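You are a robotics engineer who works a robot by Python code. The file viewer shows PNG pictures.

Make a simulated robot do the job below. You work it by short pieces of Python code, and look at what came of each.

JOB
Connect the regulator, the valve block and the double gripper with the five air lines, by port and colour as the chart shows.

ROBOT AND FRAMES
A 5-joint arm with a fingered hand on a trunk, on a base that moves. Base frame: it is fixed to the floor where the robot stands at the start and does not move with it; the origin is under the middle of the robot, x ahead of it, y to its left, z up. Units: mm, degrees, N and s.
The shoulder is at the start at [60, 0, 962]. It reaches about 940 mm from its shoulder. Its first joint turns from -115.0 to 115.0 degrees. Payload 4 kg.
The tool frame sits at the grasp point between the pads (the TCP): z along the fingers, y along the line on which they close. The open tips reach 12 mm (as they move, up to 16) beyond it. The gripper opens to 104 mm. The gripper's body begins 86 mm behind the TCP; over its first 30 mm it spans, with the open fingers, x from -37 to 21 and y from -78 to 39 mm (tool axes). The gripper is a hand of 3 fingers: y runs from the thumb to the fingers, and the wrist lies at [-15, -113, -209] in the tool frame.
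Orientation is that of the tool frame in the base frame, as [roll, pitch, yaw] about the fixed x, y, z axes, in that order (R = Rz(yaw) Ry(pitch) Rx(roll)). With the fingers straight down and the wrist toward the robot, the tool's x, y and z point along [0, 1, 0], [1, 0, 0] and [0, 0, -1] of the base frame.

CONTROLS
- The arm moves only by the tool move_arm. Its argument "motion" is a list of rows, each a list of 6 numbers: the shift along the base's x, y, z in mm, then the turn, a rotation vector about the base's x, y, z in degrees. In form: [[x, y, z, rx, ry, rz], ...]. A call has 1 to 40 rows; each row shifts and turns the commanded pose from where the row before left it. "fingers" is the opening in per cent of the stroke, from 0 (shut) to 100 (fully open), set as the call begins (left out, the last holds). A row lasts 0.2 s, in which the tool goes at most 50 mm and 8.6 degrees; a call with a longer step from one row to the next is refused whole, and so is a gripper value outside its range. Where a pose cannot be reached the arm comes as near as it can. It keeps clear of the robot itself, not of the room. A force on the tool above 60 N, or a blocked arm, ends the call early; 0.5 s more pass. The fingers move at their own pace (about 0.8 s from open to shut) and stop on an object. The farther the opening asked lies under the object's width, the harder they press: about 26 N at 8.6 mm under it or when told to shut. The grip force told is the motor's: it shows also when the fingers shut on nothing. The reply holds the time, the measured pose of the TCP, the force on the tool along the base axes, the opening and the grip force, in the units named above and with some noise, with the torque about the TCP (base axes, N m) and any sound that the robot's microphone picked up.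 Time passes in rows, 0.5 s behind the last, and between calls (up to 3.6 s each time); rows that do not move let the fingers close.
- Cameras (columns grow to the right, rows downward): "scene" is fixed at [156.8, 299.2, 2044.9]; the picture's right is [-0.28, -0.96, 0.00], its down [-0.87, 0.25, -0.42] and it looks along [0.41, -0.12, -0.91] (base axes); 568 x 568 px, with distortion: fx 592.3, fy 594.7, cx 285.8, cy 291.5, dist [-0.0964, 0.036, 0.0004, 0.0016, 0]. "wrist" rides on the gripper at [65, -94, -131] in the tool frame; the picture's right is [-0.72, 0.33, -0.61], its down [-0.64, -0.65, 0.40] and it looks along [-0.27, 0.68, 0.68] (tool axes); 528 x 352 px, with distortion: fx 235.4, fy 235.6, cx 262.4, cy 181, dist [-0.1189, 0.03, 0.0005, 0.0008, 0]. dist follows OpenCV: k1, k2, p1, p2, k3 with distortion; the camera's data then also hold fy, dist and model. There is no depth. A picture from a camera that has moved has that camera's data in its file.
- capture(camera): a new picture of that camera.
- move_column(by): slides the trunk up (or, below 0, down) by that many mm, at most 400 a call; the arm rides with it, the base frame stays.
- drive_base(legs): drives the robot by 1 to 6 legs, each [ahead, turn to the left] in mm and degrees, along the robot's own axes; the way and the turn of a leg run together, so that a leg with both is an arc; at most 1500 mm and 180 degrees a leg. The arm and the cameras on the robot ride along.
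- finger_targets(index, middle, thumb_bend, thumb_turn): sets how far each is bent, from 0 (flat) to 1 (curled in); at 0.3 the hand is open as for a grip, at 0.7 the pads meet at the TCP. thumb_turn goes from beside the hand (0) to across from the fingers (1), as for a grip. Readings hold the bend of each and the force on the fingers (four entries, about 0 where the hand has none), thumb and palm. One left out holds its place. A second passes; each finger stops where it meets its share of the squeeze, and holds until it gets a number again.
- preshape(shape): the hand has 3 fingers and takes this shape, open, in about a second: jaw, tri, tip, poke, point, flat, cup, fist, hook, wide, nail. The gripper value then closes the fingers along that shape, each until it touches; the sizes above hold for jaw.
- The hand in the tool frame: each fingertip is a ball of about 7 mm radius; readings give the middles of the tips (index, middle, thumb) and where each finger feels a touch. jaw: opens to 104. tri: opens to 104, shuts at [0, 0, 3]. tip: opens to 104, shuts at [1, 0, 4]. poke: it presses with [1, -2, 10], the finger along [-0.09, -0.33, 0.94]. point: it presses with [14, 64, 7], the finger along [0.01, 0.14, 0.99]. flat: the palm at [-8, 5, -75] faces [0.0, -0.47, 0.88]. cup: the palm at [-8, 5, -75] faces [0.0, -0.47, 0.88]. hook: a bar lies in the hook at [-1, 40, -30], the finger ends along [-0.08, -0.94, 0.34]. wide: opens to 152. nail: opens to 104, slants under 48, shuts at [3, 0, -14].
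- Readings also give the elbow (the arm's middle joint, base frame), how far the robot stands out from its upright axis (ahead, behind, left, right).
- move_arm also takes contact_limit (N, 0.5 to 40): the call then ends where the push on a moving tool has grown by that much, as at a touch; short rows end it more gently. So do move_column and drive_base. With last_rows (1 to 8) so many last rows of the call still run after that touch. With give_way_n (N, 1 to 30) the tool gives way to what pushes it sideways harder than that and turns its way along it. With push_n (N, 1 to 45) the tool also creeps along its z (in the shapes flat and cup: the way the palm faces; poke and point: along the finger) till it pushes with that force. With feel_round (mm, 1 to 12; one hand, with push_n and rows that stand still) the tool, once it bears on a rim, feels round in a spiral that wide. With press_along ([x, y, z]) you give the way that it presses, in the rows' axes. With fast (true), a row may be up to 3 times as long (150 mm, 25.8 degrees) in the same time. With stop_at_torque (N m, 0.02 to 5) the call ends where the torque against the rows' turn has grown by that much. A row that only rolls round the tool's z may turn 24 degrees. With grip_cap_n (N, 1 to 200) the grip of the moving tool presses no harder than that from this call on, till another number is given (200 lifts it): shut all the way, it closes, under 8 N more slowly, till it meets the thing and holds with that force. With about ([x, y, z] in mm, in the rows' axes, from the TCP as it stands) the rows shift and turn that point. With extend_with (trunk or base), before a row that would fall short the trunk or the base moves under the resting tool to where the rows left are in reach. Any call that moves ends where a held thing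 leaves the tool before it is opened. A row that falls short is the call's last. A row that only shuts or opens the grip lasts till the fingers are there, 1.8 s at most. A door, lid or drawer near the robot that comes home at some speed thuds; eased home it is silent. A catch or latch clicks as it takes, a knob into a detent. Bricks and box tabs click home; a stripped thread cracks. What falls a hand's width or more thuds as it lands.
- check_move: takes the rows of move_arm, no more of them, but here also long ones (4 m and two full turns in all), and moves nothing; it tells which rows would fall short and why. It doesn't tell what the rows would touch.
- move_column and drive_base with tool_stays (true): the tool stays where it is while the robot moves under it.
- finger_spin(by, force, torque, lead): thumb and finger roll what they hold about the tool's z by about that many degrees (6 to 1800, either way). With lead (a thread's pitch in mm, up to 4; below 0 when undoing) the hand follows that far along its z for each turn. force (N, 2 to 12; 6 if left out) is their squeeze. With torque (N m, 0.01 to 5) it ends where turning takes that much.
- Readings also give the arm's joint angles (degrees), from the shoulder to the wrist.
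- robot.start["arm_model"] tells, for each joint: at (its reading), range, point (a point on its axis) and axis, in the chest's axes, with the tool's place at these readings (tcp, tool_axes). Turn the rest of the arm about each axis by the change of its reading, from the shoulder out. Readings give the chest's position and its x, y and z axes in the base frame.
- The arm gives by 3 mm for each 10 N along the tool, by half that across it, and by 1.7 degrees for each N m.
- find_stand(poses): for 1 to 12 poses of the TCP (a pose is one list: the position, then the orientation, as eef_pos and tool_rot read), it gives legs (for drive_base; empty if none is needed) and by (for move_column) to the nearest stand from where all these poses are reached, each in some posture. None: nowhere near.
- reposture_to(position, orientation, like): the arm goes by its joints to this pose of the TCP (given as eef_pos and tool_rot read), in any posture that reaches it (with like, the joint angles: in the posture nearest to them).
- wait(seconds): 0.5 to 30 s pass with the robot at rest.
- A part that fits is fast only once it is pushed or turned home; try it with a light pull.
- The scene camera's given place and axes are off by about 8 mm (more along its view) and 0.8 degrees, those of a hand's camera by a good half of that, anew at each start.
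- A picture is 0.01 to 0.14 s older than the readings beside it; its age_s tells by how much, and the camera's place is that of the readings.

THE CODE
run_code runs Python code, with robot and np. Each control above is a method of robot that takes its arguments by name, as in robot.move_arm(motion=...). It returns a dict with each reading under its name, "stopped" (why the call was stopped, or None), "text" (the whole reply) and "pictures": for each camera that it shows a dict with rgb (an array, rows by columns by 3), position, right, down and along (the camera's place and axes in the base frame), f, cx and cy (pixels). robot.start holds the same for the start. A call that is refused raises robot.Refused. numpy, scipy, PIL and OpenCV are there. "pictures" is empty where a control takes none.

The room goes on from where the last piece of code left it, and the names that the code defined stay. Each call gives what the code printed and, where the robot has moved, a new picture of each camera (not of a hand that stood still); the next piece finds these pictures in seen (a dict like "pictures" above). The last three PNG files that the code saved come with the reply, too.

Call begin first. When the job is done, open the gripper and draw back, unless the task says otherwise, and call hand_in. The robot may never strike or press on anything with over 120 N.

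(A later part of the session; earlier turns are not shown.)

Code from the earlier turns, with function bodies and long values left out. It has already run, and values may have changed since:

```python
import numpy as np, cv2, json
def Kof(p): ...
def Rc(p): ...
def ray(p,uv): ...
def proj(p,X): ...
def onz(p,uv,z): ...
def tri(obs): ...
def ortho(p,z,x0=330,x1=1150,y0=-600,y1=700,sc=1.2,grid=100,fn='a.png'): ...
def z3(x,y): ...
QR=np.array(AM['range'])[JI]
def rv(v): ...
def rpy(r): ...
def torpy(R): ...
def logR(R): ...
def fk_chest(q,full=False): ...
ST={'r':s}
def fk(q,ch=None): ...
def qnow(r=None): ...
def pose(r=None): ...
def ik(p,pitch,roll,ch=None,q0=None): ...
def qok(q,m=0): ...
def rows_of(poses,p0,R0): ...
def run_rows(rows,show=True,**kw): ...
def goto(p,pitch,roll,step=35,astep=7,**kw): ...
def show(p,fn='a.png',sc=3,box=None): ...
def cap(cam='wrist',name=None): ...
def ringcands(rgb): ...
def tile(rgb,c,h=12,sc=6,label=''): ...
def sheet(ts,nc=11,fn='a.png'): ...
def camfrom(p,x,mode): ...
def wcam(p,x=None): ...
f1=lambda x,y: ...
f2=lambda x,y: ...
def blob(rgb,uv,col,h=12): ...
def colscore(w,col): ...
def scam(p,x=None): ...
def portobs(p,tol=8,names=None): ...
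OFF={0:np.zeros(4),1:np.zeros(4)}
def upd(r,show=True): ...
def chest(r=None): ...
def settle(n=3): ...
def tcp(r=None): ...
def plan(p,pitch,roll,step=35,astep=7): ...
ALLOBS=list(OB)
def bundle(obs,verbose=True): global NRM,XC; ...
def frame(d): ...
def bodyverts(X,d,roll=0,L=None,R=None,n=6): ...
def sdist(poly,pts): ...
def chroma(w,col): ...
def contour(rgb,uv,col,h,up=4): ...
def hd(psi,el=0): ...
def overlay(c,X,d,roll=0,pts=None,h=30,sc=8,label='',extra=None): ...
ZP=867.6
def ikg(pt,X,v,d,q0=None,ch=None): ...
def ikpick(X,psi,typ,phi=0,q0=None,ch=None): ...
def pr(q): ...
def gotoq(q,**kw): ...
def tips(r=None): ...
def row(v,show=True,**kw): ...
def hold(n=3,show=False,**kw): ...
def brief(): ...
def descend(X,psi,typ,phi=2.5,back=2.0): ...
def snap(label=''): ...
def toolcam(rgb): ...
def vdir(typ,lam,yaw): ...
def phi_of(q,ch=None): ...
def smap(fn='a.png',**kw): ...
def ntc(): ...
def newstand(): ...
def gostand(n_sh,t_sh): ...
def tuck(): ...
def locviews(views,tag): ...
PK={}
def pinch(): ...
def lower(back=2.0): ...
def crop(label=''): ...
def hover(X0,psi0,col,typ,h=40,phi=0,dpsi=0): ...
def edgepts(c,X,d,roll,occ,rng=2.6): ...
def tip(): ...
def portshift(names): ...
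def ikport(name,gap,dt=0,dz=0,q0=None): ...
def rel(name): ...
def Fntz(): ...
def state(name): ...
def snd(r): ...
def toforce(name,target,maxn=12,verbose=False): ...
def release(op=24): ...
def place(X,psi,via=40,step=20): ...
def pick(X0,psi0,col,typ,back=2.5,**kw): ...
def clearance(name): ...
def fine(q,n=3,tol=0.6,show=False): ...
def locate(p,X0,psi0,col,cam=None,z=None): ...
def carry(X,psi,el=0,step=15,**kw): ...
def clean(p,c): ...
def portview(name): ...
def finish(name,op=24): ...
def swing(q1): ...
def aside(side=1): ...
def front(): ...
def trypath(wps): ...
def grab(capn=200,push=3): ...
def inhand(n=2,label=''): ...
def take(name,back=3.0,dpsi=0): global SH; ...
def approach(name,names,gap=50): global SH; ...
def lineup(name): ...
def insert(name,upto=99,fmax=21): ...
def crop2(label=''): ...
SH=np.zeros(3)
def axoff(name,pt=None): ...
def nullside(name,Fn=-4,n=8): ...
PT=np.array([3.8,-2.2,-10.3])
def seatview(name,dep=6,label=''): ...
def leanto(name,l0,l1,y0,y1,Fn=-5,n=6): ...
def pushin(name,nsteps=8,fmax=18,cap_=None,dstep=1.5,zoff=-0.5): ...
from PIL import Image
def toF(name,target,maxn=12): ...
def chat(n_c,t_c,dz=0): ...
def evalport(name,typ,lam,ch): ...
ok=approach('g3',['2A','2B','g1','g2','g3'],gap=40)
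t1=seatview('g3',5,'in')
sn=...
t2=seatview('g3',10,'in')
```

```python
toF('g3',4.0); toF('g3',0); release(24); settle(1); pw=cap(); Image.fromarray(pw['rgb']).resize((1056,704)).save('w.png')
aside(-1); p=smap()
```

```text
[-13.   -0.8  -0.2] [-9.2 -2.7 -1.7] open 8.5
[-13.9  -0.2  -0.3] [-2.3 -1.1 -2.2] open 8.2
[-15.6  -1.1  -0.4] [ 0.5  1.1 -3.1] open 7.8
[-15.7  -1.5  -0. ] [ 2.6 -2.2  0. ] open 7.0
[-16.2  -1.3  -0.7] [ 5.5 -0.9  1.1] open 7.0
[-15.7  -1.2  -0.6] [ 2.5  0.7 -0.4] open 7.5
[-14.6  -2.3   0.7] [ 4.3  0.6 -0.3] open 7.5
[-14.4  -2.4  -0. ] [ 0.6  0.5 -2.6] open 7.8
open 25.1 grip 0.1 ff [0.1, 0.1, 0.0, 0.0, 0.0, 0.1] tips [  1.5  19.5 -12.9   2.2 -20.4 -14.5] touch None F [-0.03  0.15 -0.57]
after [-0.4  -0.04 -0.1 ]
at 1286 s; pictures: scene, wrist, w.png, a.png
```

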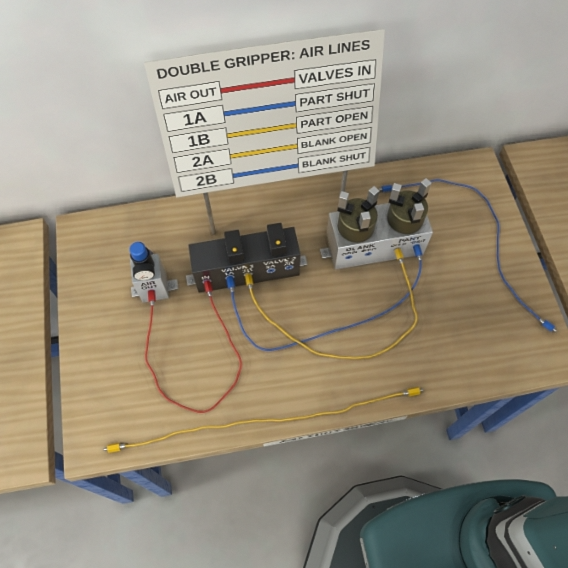

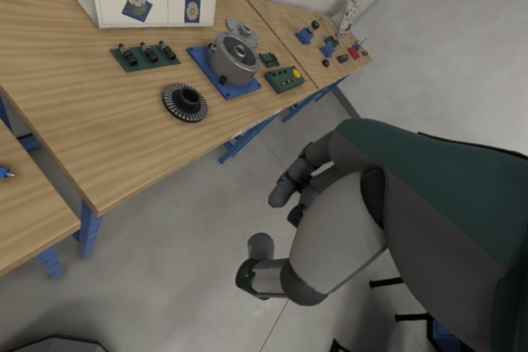

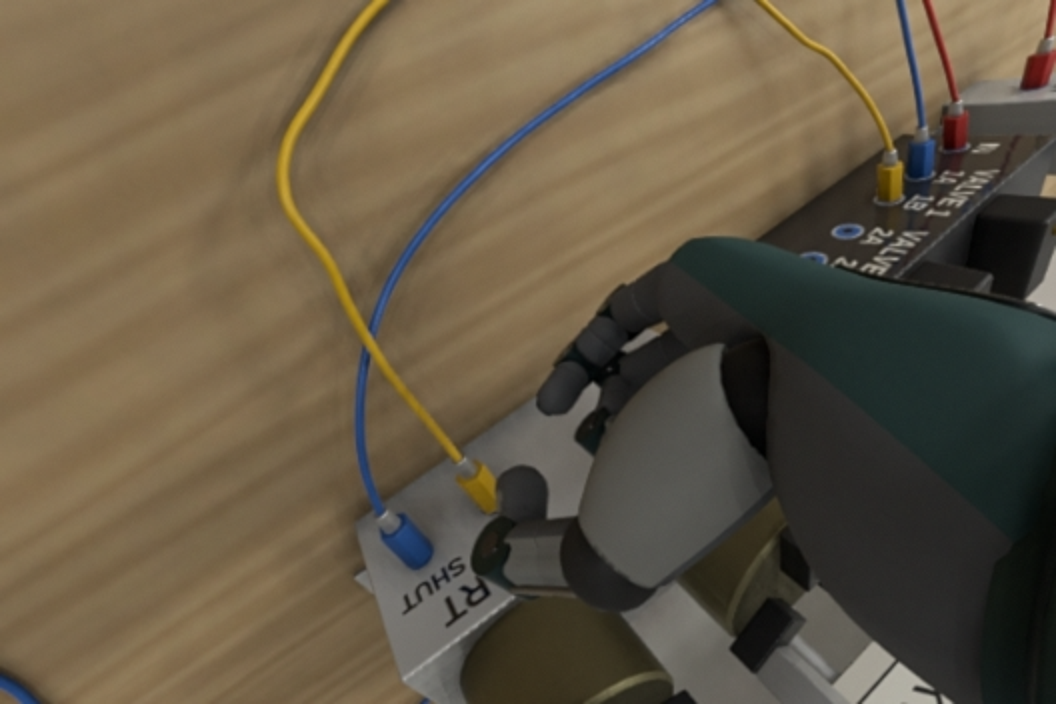

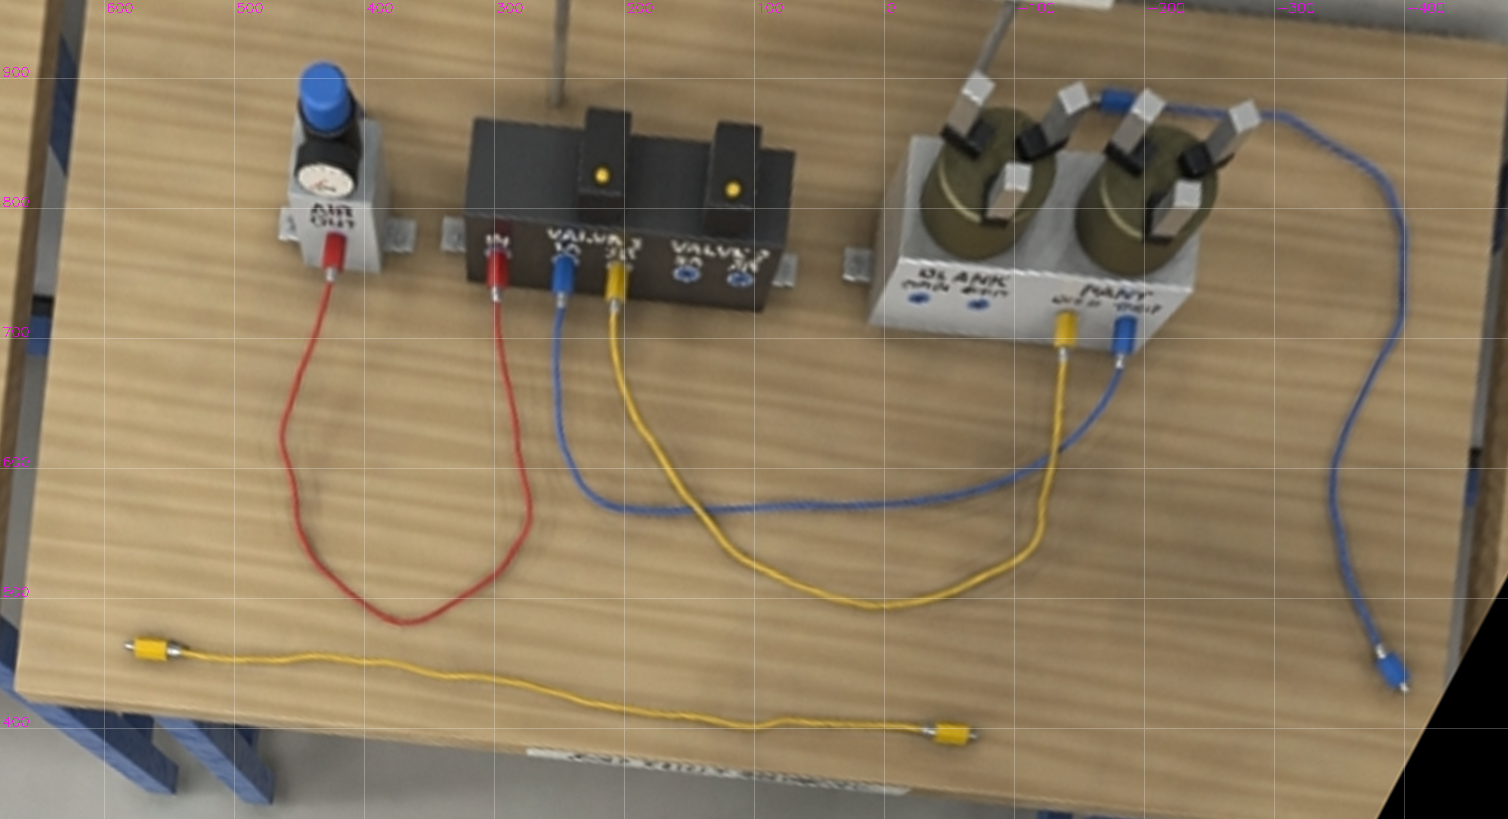

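```python
c0,R0=chest(); n0,t0_,h0=ntc(); print(QR)
for tc in (365,400,430,460):
    ch=chat(29,tc); q,e,lam=ikpick(np.array([460,565,ZP]),88,'A',0,None,ch)
    print(tc,'pick lam %.1f e %.1f'%(lam,e),q.round()); print('   ',evalport('2A','A',20,ch))
print('1B as done',evalport('1B','A',20,chat(29,365)))
print({k:v for k,v in ST['r'].items() if 'stand' in k})
```

```text
[[-112.  112.]
 [ -18.  155.]
 [   2.  147.]
 [-115.  115.]
 [-172.  172.]]
365 pick lam 25.8 e 0.0 [-34.  55. 140. -59.  39.]
    (array([15., 55., 89., 19., 87.]), 0.0, 'ydir t,z', np.float64(-0.83), np.float64(-0.56), {'cam': [4.0, 0.0, 163.0], 'wrist': [-98.0, -10.0, 211.0], 'thenar': [-10.0, -7.0, 60.0], 'pip': [-20.0, -50.0, -1.0], 'mid': [-40.0, -15.0, 4.0], 'body': [-76.0, -34.0, 46.0], 'body3': [-76.0, -66.0, 24.0]})
400 pick lam 21.3 e 0.0 [-30.  54. 142. -58.  33.]
    (array([19., 56., 87., 21., 83.]), 0.0, 'ydir t,z', np.float64(-0.84), np.float64(-0.55), {'cam': [4.0, 3.0, 163.0], 'wrist': [-98.0, -7.0, 212.0], 'thenar': [-10.0, -6.0, 60.0], 'pip': [-20.0, -50.0, -0.0], 'mid': [-40.0, -15.0, 4.0], 'body': [-76.0, -33.0, 47.0], 'body3': [-76.0, -66.0, 25.0]})
430 pick lam 17.5 e 0.0 [-26.  53. 144. -58.  28.]
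    (array([21., 57., 84., 22., 81.]), 0.0, 'ydir t,z', np.float64(-0.84), np.float64(-0.54), {'cam': [4.0, 5.0, 163.0], 'wrist': [-98.0, -3.0, 212.0], 'thenar': [-10.0, -5.0, 60.0], 'pip': [-20.0, -50.0, 1.0], 'mid': [-40.0, -15.0, 5.0], 'body': [-76.0, -33.0, 47.0], 'body3': [-76.0, -65.0, 26.0]})
460 pick lam 13.8 e 0.0 [-21.  52. 146. -58.  22.]
    (array([24., 58., 81., 23., 78.]), 0.0, 'ydir t,z', np.float64(-0.85), np.float64(-0.52), {'cam': [4.0, 8.0, 163.0], 'wrist': [-98.0, -0.0, 212.0], 'thenar': [-10.0, -4.0, 60.0], 'pip': [-20.0, -50.0, 1.0], 'mid': [-40.0, -15.0, 5.0], 'body': [-76.0, -32.0, 48.0], 'body3': [-76.0, -65.0, 27.0]})
1B as done (array([11., 54., 92., 18., 91.]), 0.0, 'ydir t,z', np.float64(-0.81), np.float64(-0.58), {'cam': [4.0, -4.0, 163.0], 'wrist': [-98.0, -15.0, 211.0], 'thenar': [-10.0, -9.0, 60.0], 'pip': [-20.0, -50.0, -2.0], 'mid': [-40.0, -15.0, 4.0], 'body': [-76.0, -35.0, 45.0], 'body3': [-76.0, -67.0, 22.0]})
{'stands out': [286.0, 286.0, 326.0, 462.0], 'stand': 8}
at 1286 s; pictures: none, as the robot has not moved
```

```python
front(); gostand(90,400)
locviews([([640,110,985],140,10),([650,40,985],138,10)],'s%d_'%ST['stand']); bundle(ALLOBS,False); print(OFF[ST['stand']], ntc())
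```

```text
t 1301.5 p [ 519.14  371.24 1168.44] F [0.6, 0.4, 1.2] open 25.1 0.1 q [  0.1  -5.8 133.3  15.6   0.1] stop: None
t 1302.8 p [ 551.57  368.49 1169.87] F [-0.4, 0.4, -0.6] open 25.1 0.0 q [  0.1  -5.8 133.3  15.6   0.1] stop: None
n,t,heading (np.float64(28.91389602918612), np.float64(401.7331839629443), np.float64(-4.939215802342512))
s9_0 [('2A', [0.2, 0.2]), ('2B', [0.2, 0.2]), ('g1', [3.3, -0.5])]
s9_1 [('2A', [0.5, -0.7]), ('2B', [0.8, -0.8]), ('g1', [0.9, -0.6])]
[ 0.56  0.94 -0.86 -0.06] (np.float64(29.322777998753008), np.float64(402.65587775902316), np.float64(-4.999868700836284))
at 1310 s; pictures: scene, wrist, a.png
```

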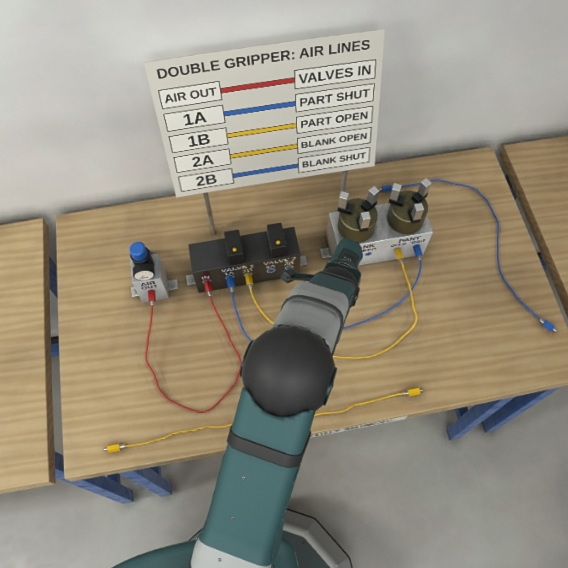

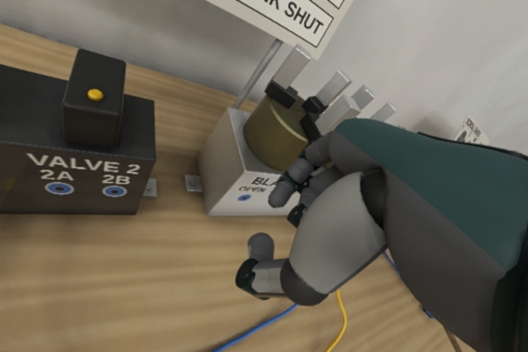

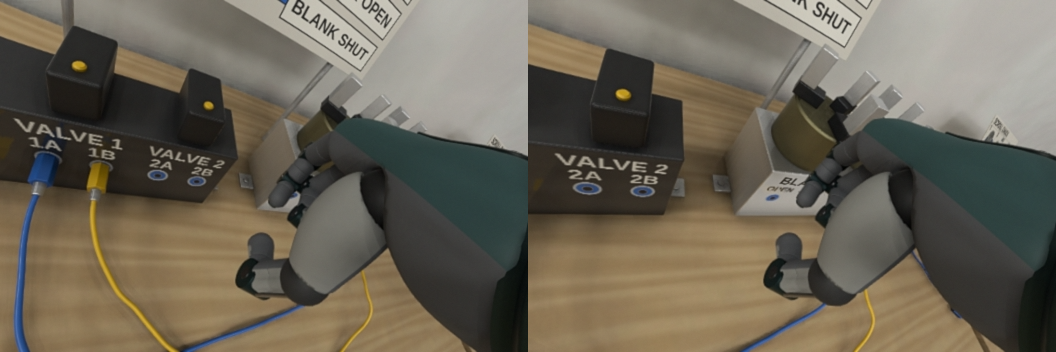

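```python
goto([560,150,1030],145,0,show=False); goto([520,400,1030],150,0,show=False)
hover([460,565],88,'y','A'); sheet(PK['t'],1)
```

```text
Traceback (most recent call last):
  File "code107", line 2, in <module>
    hover([460,565],88,'y','A'); sheet(PK['t'],1)
    ~~~~~^^^^^^^^^^^^^^^^^^^^^^
  File "code39", line 3, in hover
    X0=np.array([X0[0],X0[1],ZP]); q,e,lam=ikpick(X0+[0,0,h+40],psi0+dpsi,typ,phi); assert e<0.5,(q,e)
                                                                                           ^^^^^
AssertionError: (array([-28.15,  34.48, 147.  , -40.31,  30.75]), 14.100793335416446)
at 1315 s; pictures: scene, wrist
```

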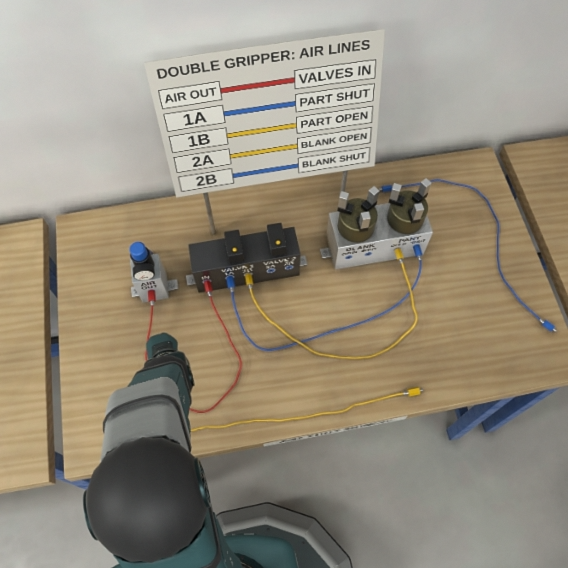

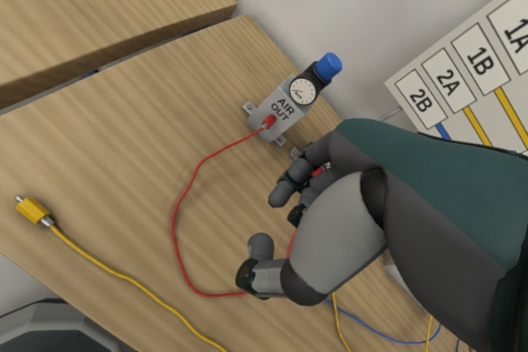

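```python
upd(robot.drive_base(legs=[[-30,0]]),False); oo=OFF[ST['stand']].copy(); newstand(); OFF[ST['stand']]=oo; print(ntc())
for h in (80,40,0):
    print(ikpick(np.array([460,565,ZP+h]),88,'A',0))
hover([460,565],88,'y','A',h=36); sheet(PK['t'],1)
```

```text
(np.float64(1.4186095684013953), np.float64(402.1193067942178), np.float64(-5.028904747317084))
(array([-26.48,  34.48, 145.86, -41.33,  29.87]), 3.4166933039784873e-10, 19.08094166777038)
(array([-26.48,  43.52, 142.91, -47.42,  29.87]), 2.5602068472238254e-11, 19.080320743353095)
(array([-26.47,  52.12, 139.14, -52.25,  29.87]), 4.905080744692264e-13, 19.079699821811122)
plug [462.43 562.82 867.6 ] psi 83.8 lam 22.7 [-25.89  53.37 139.4  -55.3   34.76] 1.1181661930943051e-13
at 1322 s; pictures: scene, wrist, a.png
```

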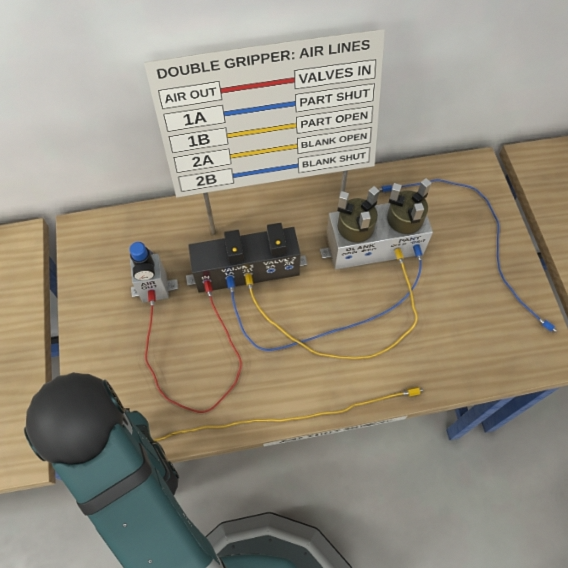

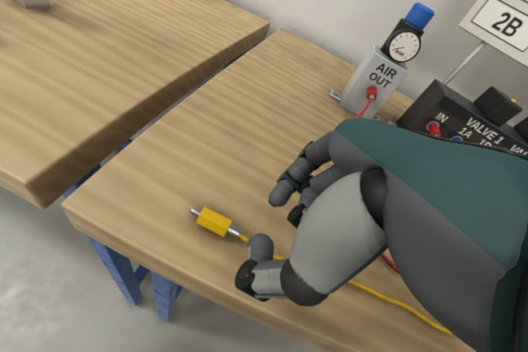

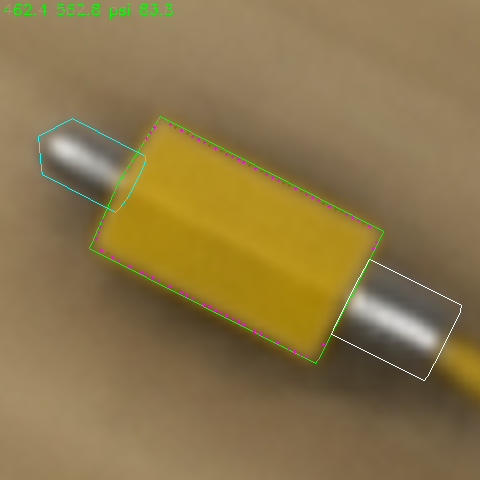

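```python
ok=take('2A',3.0,dpsi=2); print(ok)
```

```text
fine err [ 0.7  0.2 -0.1]
fine err [-0.   0.   0.4]
open 27.5 grip 0.1 ff [0.9, 0.1, 0.1, 0.0, 1.5, 0.0] tips [  2.   20.4 -14.4   2.1 -22.1 -15.1] touch [[-3.0, 15.7, -8.5], None, [-1.9, -23.9, -7.3]] F [-0.19 -0.12  1.86]
pinch-G [-0.47  0.49 -0.8 ] None
open 10.7 grip 5.0 ff [6.5, 0.1, 0.0, 0.0, 7.6, 0.0] tips [  3.2  10.9 -13.9   2.6 -14.1 -15. ] touch [[3.3, 6.7, -14.1], None, [2.3, -9.0, -11.7]] F [-0.38 -0.11  3.29]
open 8.4 grip 11.7 ff [11.0, 0.0, 0.0, 0.0, 10.9, 0.0] tips [  3.1   9.9 -13.9   1.3 -13.9 -14.9] touch [[3.1, 5.6, -14.7], None, [1.6, -9.0, -13.7]] F [ 0.15  0.03 -0.32]
in hand (from bench) [  6.24   0.09 -14.91] [0.94 0.04 0.34]
inhand [  4.51  -1.8  -12.19  22.65   0.96  49.56] n 61 cost 0.02 tip [24.72 -1.44 -3.76]
2A [18.72 58.94 81.36 20.24 84.72] 2.5182722842855404e-13 phi 32.9
   cam [ -1.   5. 162.]   wrist [-106.   -3.  206.]   thenar [-11.  -4.  59.]   pip [-18. -49.  -2.]   mid [-38. -13.   2.]   body [-77. -31.  42.]   body2 [-58. -45.   9.]   body3 [-76. -64.  21.]
True
at 1338 s; pictures: scene, wrist, a.png
```

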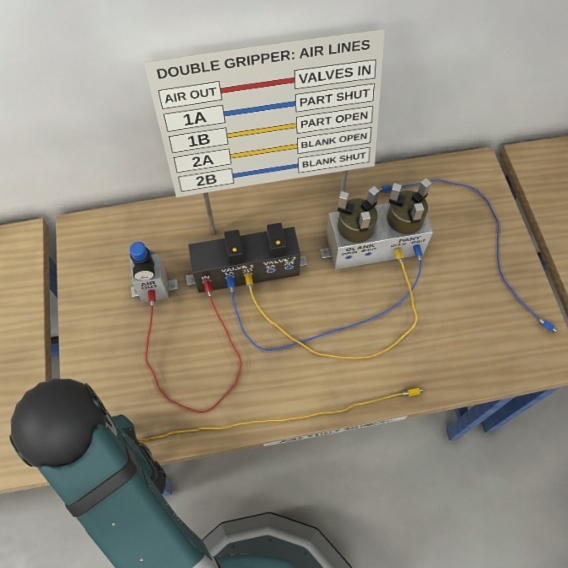

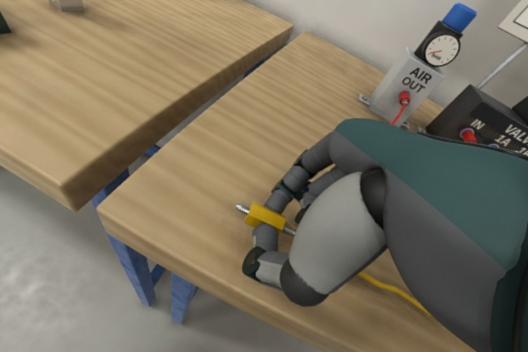

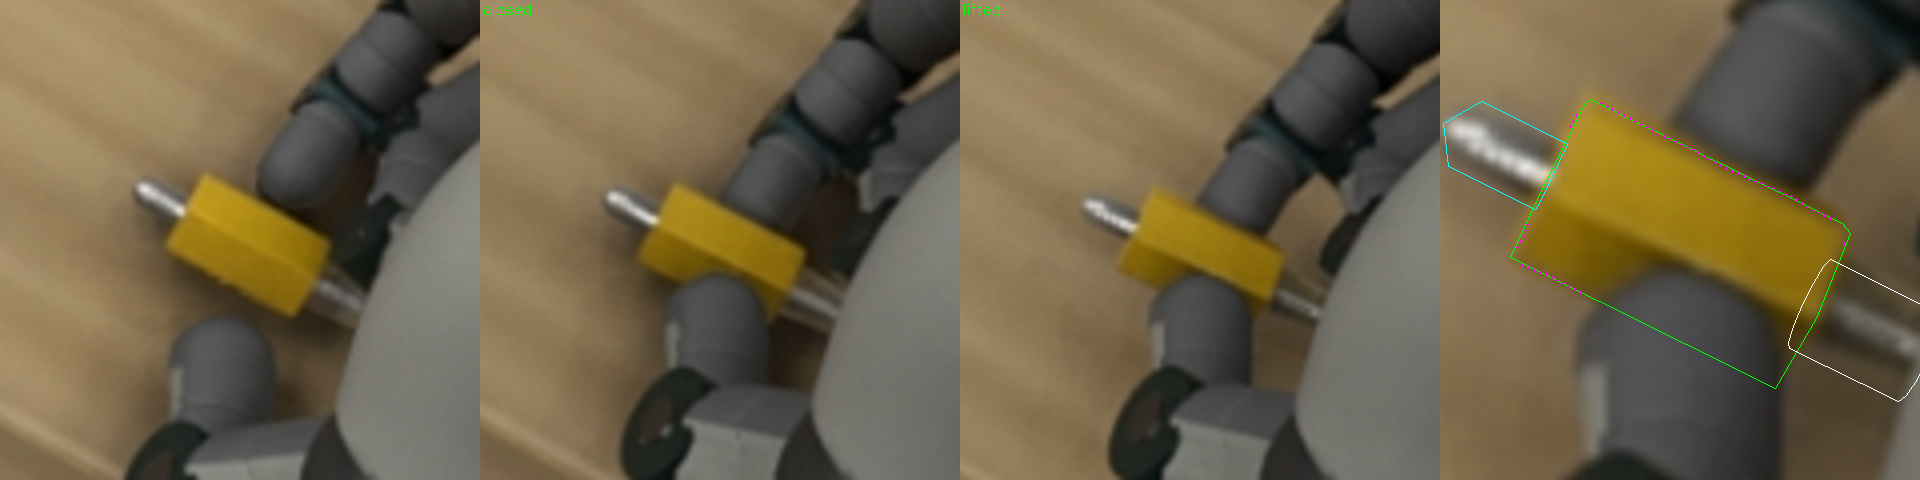

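```python
wps=[([500,548,912],76,0),([560,495,938],56,0),([610,405,955],36,0)]
out=trypath(wps); ims=[]
for (q,e) in out:
    assert e<0.5
    r=gotoq(q,step=14,astep=4,show=False); print(r['opening'],r['stopped']); ims.append(cap('scene')['rgb'][200:500,60:500])
Image.fromarray(np.hstack(ims)).save('a.png')
```

```text
[500, 548, 912] 76 0 [-22.  42. 138. -38.  38.] pitch 142 e 0.0
[560, 495, 938] 56 0 [-13.  37. 128. -13.  52.] pitch 152 e 0.0
[610, 405, 955] 36 0 [ -2.  37. 119.  -1.  62.] pitch 156 e 0.0
8.2 None
8.2 None
8.1 None
at 1343 s; pictures: scene, wrist, a.png
```

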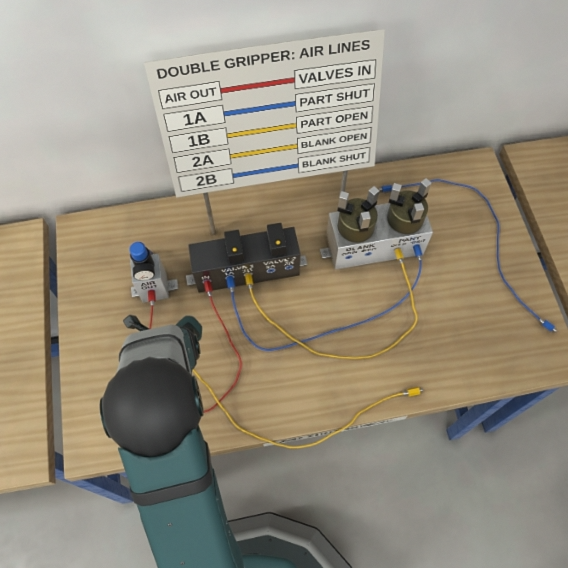

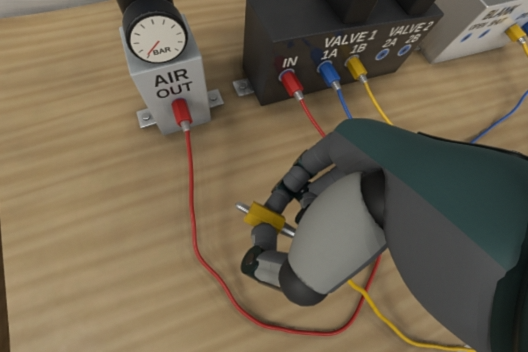

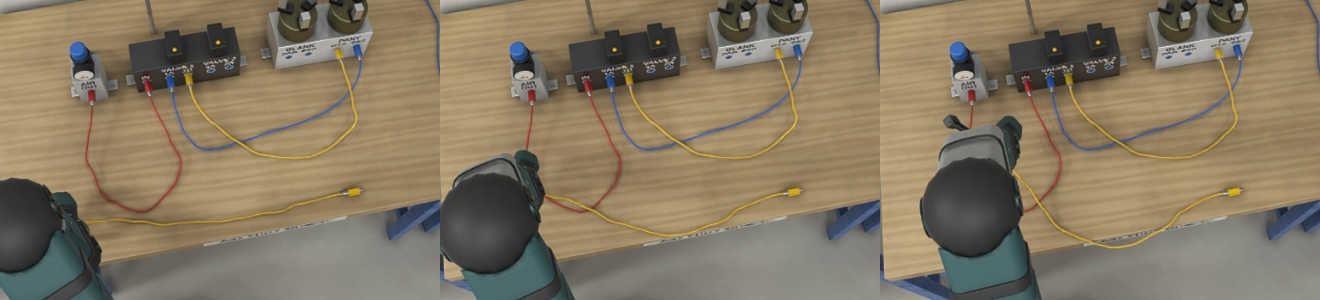

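```python
wps=[([625,385,1060],28,20),([635,330,1150],12,32),([635,290,1150],-5,32)]
out=trypath(wps); ims=[]
for (q,e) in out:
    assert e<0.5
    r=gotoq(q,step=14,astep=4,show=False); print(r['opening'],r['stopped']); ims.append(cap('scene')['rgb'][200:500,60:500])
Image.fromarray(np.hstack(ims)).save('a.png')
```

```text
[625, 385, 1060] 28 20 [ -0.  24. 131. -20.  71.] pitch 135 e 0.0
[635, 330, 1150] 12 32 [  5.  13. 133. -20.  83.] pitch 126 e 0.0
[635, 290, 1150] -5 32 [  9.  14. 131. -16.  95.] pitch 129 e 0.0
8.1 None
7.8 None
7.8 None
at 1349 s; pictures: scene, wrist, a.png
```

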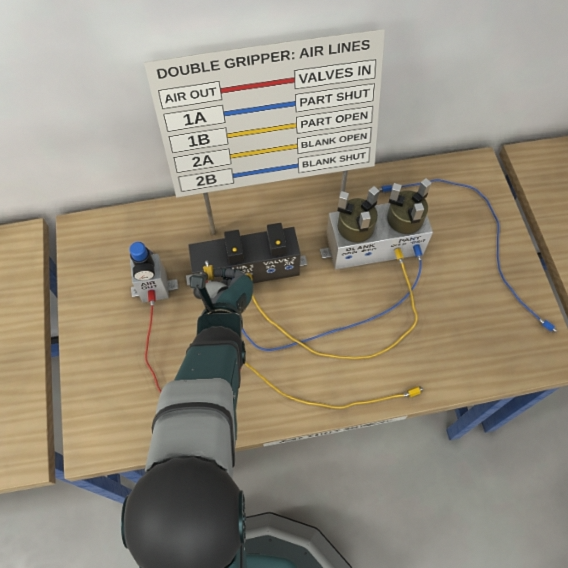

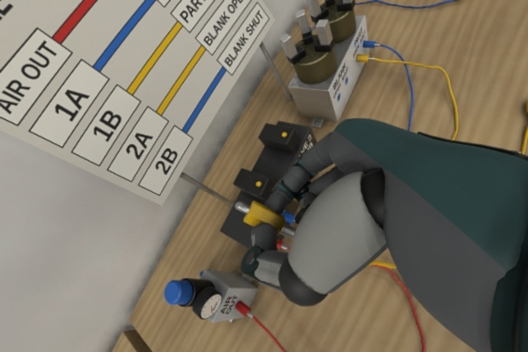

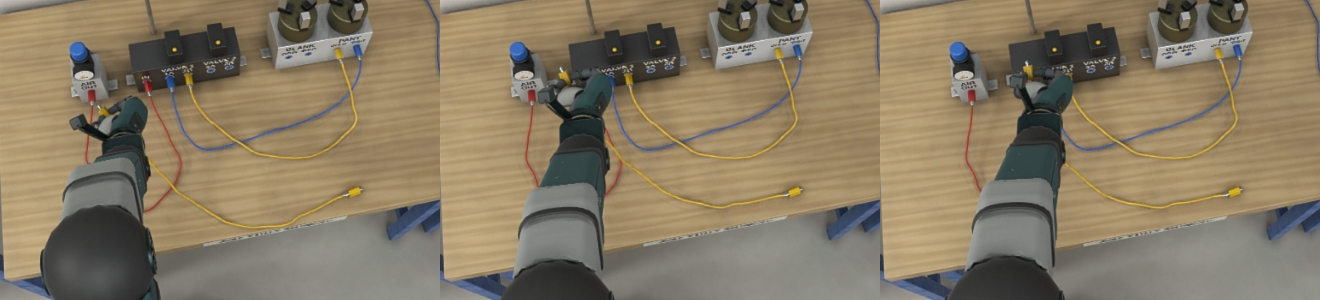

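```python
wps=[([630,300,1070],-22,24),([630,285,995],-25,12),([635,225,955],-20,3),([640,172,930],-9,0)]
out=trypath(wps); ims=[]
for (q,e) in out:
    assert e<0.5
    r=gotoq(q,step=12,astep=4,show=False); print(r['opening'],r['stopped']); ims.append(cap('scene')['rgb'][200:500,60:500])
t=inhand(); sheet(ims,2); Image.fromarray(t).save('b.png')
```

```text
[630, 300, 1070] -22 24 [  7.  24. 130. -17. 113.] pitch 137 e 0.0
[630, 285, 995] -25 12 [  9.  34. 123.  -8. 115.] pitch 149 e 0.0
[635, 225, 955] -20 3 [ 15.  41. 111.   6. 103.] pitch 158 e 0.0
[640, 172, 930] -9 0 [ 21.  48. 102.  11.  86.] pitch 161 e 0.0
7.8 None
7.7 None
7.7 None
7.3 None
inhand [  5.6   -1.92 -12.05  17.67   1.22  45.36] n 62 cost 0.15 tip [26.46 -1.46 -5.41]
at 1357 s; pictures: scene, wrist, a.png, b.png
```

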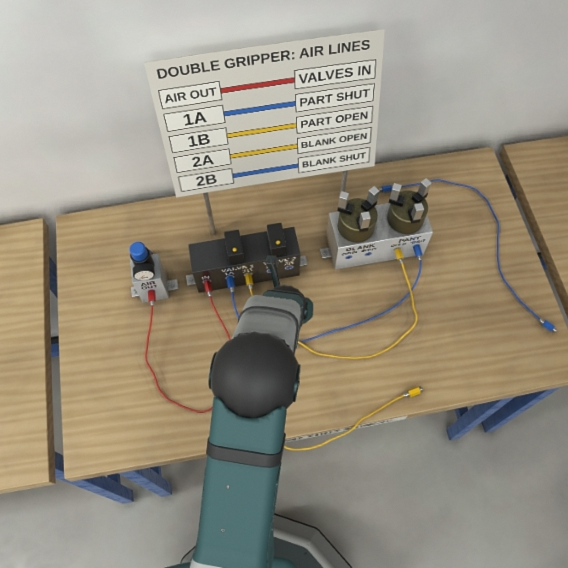

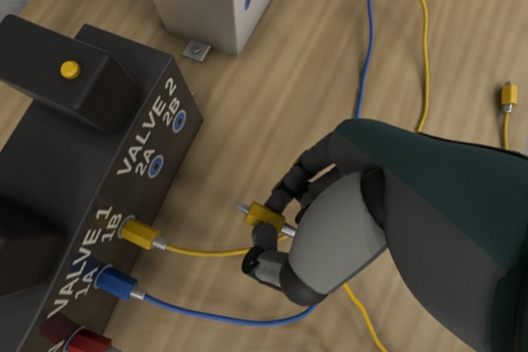

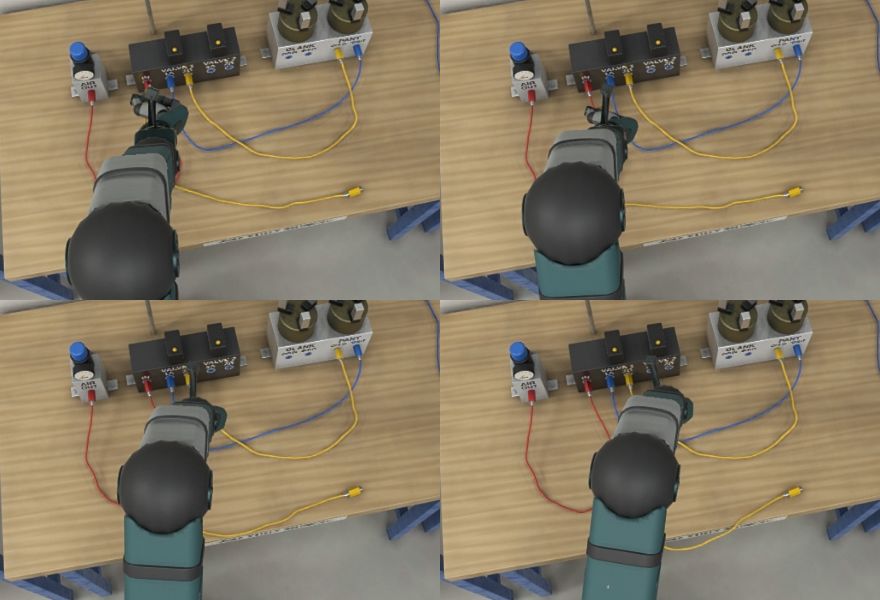

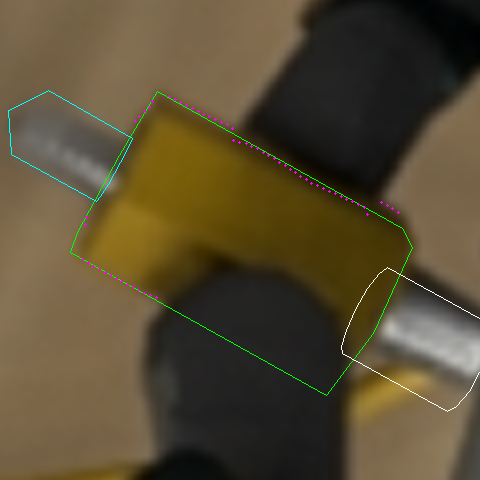

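```python
ok=approach('2A',['2A','2B'],gap=35); print(ok,SH); sheet([np.clip(t*1.5,0,255).astype(np.uint8) for t in PK['t']],3)
```

```text
open 7.3 grip 11.9 ff [10.9, 0.0, 0.1, 0.1, 10.7, 0.0] tips [  3.1   9.9 -13.9   1.6 -12.9 -15.4] touch [[3.0, 6.0, -14.1], None, [2.1, -7.6, -14.6]] F [-0.04 -0.34 -0.19]
inhand [  5.    -1.92 -12.11  17.39   1.03  45.06] n 60 cost 0.22 tip [25.9  -1.53 -5.57]
no ports seen
2A [18.81 60.37 76.79 27.66 81.56] 3.987446868822994e-13 phi 33.4
   cam [ 10.   5. 161.]   wrist [-90.  -9. 212.]   thenar [-7. -5. 58.]   pip [-16. -49.  -1.]   mid [-37. -15.   4.]   body [-72. -34.  47.]   body2 [-55. -47.  12.]   body3 [-71. -67.  25.]
fine err [ 0.3 -0.4 -0.3]
fine err [ 0.6  0.3 -0.3]
rel [-4.02 -0.6   0.61  0.06  0.36] F [ 0.14  0.02 -0.18] open 7.3 grip 11.5 ff [10.8, 0.0, 0.1, 0.1, 10.7, 0.1] None []
True [0. 0. 0.]
at 1368 s; pictures: scene, wrist, a.png
```

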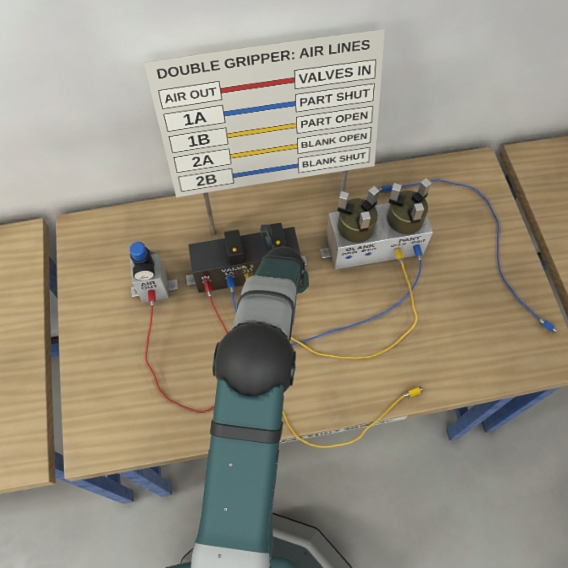

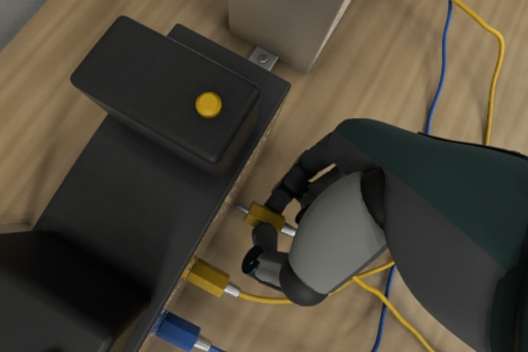

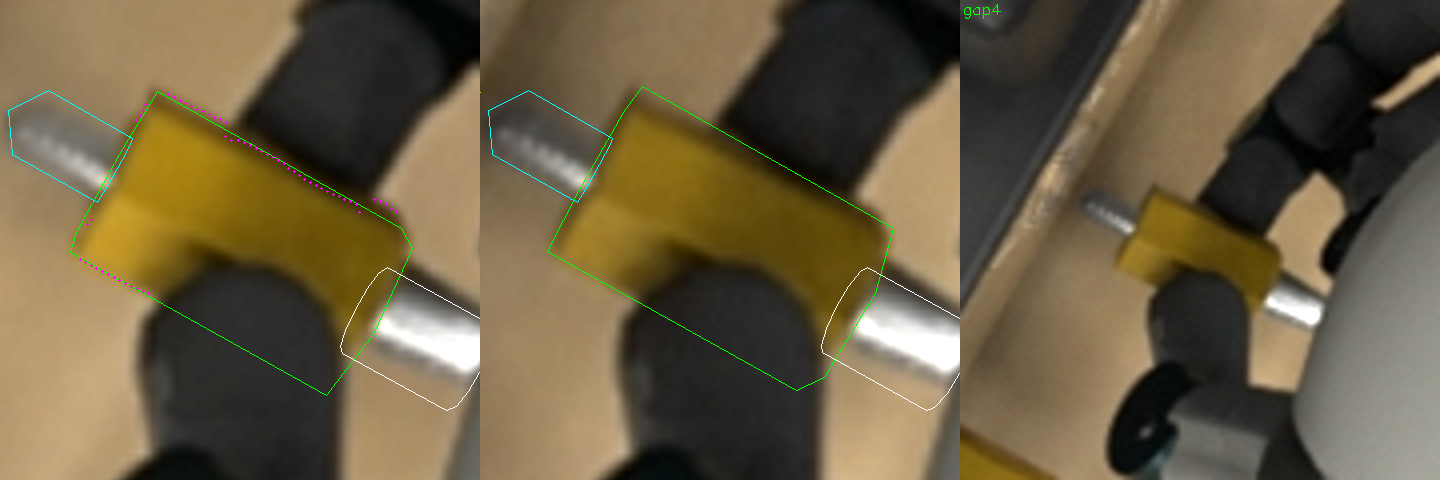

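```python
shs=[]
for gap in (62,80):
    q,e=ikport('2A',gap,dz=10,q0=qnow()); gotoq(q,step=10,show=False); settle(); s_=portshift(['2A','2B'])
    if s_ is not None: shs.append(s_)
t=inhand()
if shs: SH=np.mean(shs,0)
print(SH); lineup('2A'); sheet([np.clip(x*1.5,0,255).astype(np.uint8) for x in [t]+PK['t']],2)
```

```text
ports ['2A', '2B'] shift n,t,z [-0.06 -1.04 -0.06]
ports ['2A', '2B'] shift n,t,z [-0.25 -0.88 -0.21]
inhand [  5.15  -1.93 -12.08  16.48   0.88  44.87] n 60 cost 0.17 tip [26.15 -1.59 -5.87]
[-0.26 -0.94 -0.13]
fine err [-0.  -0.4 -0.1]
fine err [0.1 0.5 0.2]
rel [-3.91  0.48  0.23 -0.02  0.13] F [ 0.02 -0.12 -0.06] open 7.3 grip 11.5 ff [10.7, 0.0, 0.0, 0.1, 10.6, 0.0] None []
at 1382 s; pictures: scene, wrist, a.png
```

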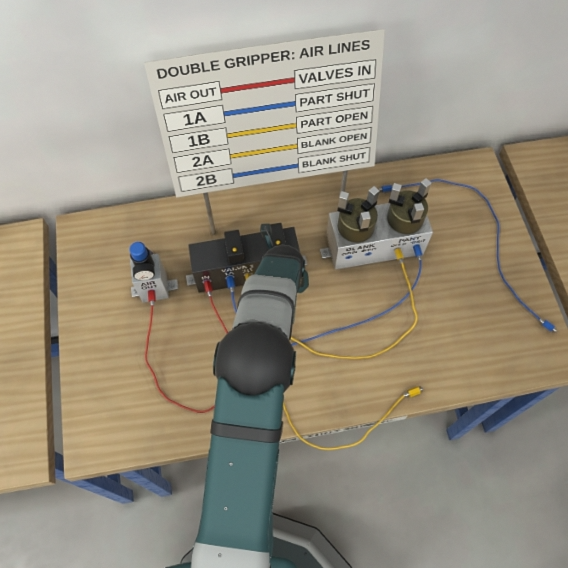

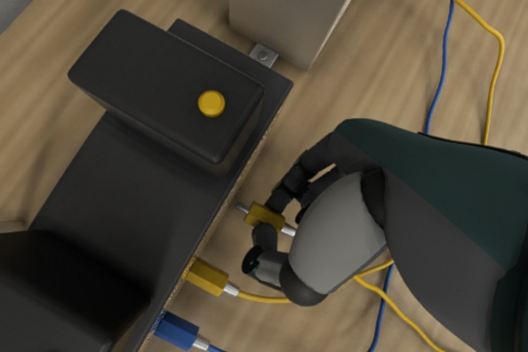

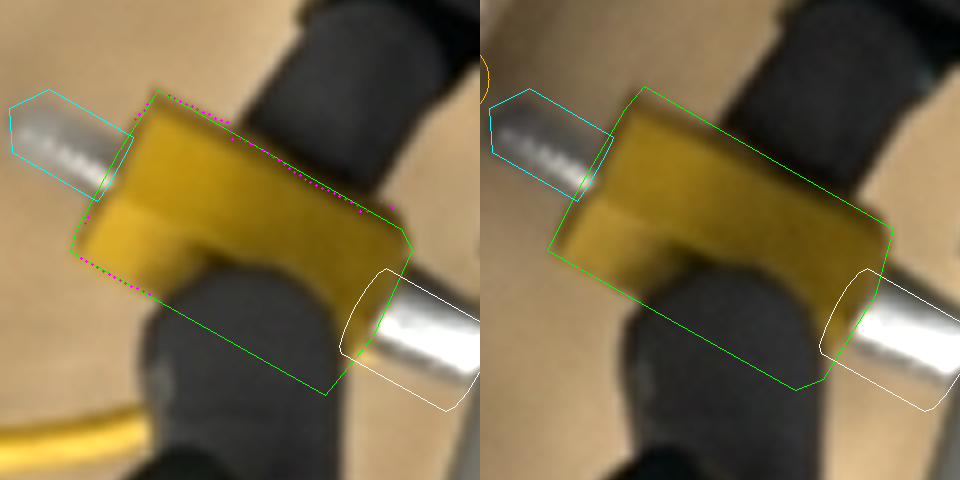

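```python
sn=insert('2A'); print(sn); sheet([np.clip(x*1.5,0,255).astype(np.uint8) for x in PK['t']],2)
```

```text
[-2.8  1.3 -1.1] [ 0.1 -0.  -0.5] 12 mid 0.0 palm 0.0 
[-1.2 -0.3  0.9] [-0.3 -0.2 -0. ] 11 mid 0.0 palm 0.0 
[ 1.9 -0.3  1.6] [-1.  -1.4 -1.6] 25 mid 0.0 palm 0.0 
[ 3.4 -0.6  0.9] [-2.3 -0.5 -1.9] 26 mid 0.1 palm 0.1 
[ 3.5  1.  -0.7] [-4.1 -1.9 -1.2] 26 mid 0.0 palm 0.0 
[ 5.2  0.4 -0.8] [-7.2 -1.  -1.6] 27 mid 0.1 palm 0.0 
[ 6.9  0.1 -1.3] [-10.1  -0.2  -1.4] 26 mid 0.0 palm 0.0 
[ 6.8 -0.1 -1.9] [-11.8  -1.1  -2.3] 26 mid 0.0 palm 0.0 
[ 7.6  0.  -2. ] [-13.8   1.3  -0.2] 26 mid 0.0 palm 0.0 
[ 7.6 -0.1 -1.5] [-16.7   0.3  -1.3] 26 mid 0.0 palm 0.0 
[10.7 -0.8 -1.3] [-14.9   2.   -0.2] 26 mid 0.0 palm 0.0 
[10.7 -0.7 -2.4] [-17.8   3.1  -0.8] 26 mid 0.1 palm 0.0 
[12.5  0.8 -2.2] [-20.6   1.9   0.9] 26 mid 0.0 palm 0.0 
SNAP
[15.2 -0.3 -0.9] [-21.9   0.9  -1.7] 26 mid 0.0 palm 0.0 
True
at 1402 s; pictures: scene, wrist, a.png
```

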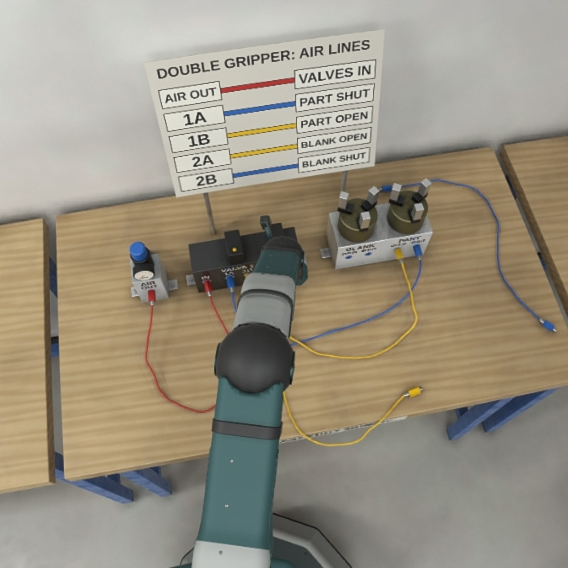

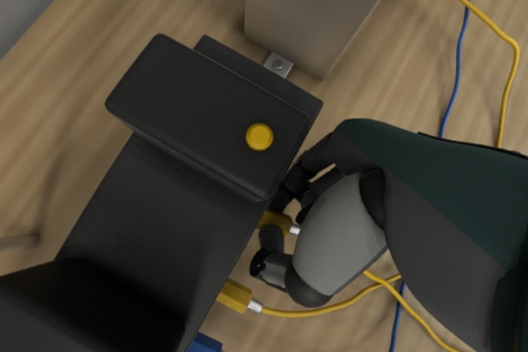

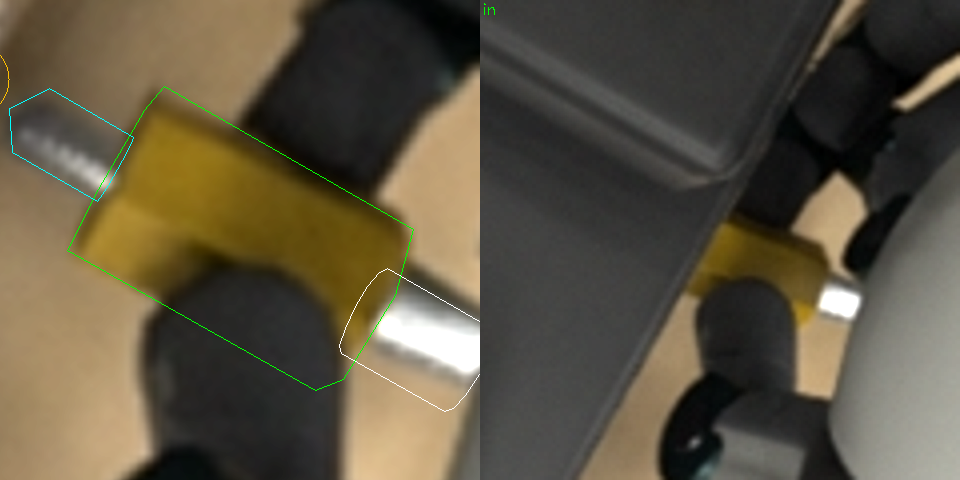

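```python
toforce('2A',4.0,verbose=True); toforce('2A',0); release(24); settle(1); pw=cap(); Image.fromarray(np.clip(pw['rgb']*1.3,0,255).astype(np.uint8)).resize((1584,1056),Image.LANCZOS).save('w.png')
```

```text
rel [13.33 -0.39 -3.32 -0.11  0.07] F [-15.62   0.26  -0.2 ] open 6.8 grip 25.9 ff [23.8, 0.1, 0.0, 0.0, 26.6, 0.0] None []
rel [12.45 -0.05 -3.55 -0.01  0.03] F [-10.3   -0.12  -0.24] open 6.9 grip 26.1 ff [24.3, 0.0, 0.0, 0.1, 25.9, 0.0] None []
rel [13.38 -0.57 -2.61  0.09  0.09] F [-5.58  0.93 -0.31] open 6.8 grip 25.7 ff [24.6, 0.1, 0.0, 0.0, 26.2, 0.0] None []
rel [12.    0.69 -0.78  0.18  0.05] F [-2.28  0.24 -0.31] open 7.0 grip 26.0 ff [25.2, 0.0, 0.1, 0.0, 24.7, 0.1] None []
rel [ 9.82 -0.86 -1.57  0.28  0.01] F [ 4.37 -0.17  0.05] open 6.8 grip 25.8 ff [24.4, 0.0, 0.1, 0.1, 23.7, 0.1] None []
rel [ 9.82 -0.86 -1.57  0.28  0.01] F [ 4.37 -0.17  0.05] open 6.8 grip 25.8 ff [24.4, 0.0, 0.1, 0.1, 23.7, 0.1] None []
rel [11.75  1.02 -1.93  0.17  0.05] F [ 0.47 -1.95  0.25] open 6.9 grip 26.0 ff [25.0, 0.1, 0.0, 0.0, 23.2, 0.1] None []
open 25.8 grip 0.0 ff [0.1, 0.7, 0.0, 0.0, 0.0, 0.0] tips [  2.2  20.1 -13.8   1.9 -21.  -15. ] touch [None, [-5.1, 0.4, -25.0], None] F [-0.19 -0.86  0.34]
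after [ 0.11 -0.09  0.7 ]
at 1415 s; pictures: scene, wrist, w.png
```

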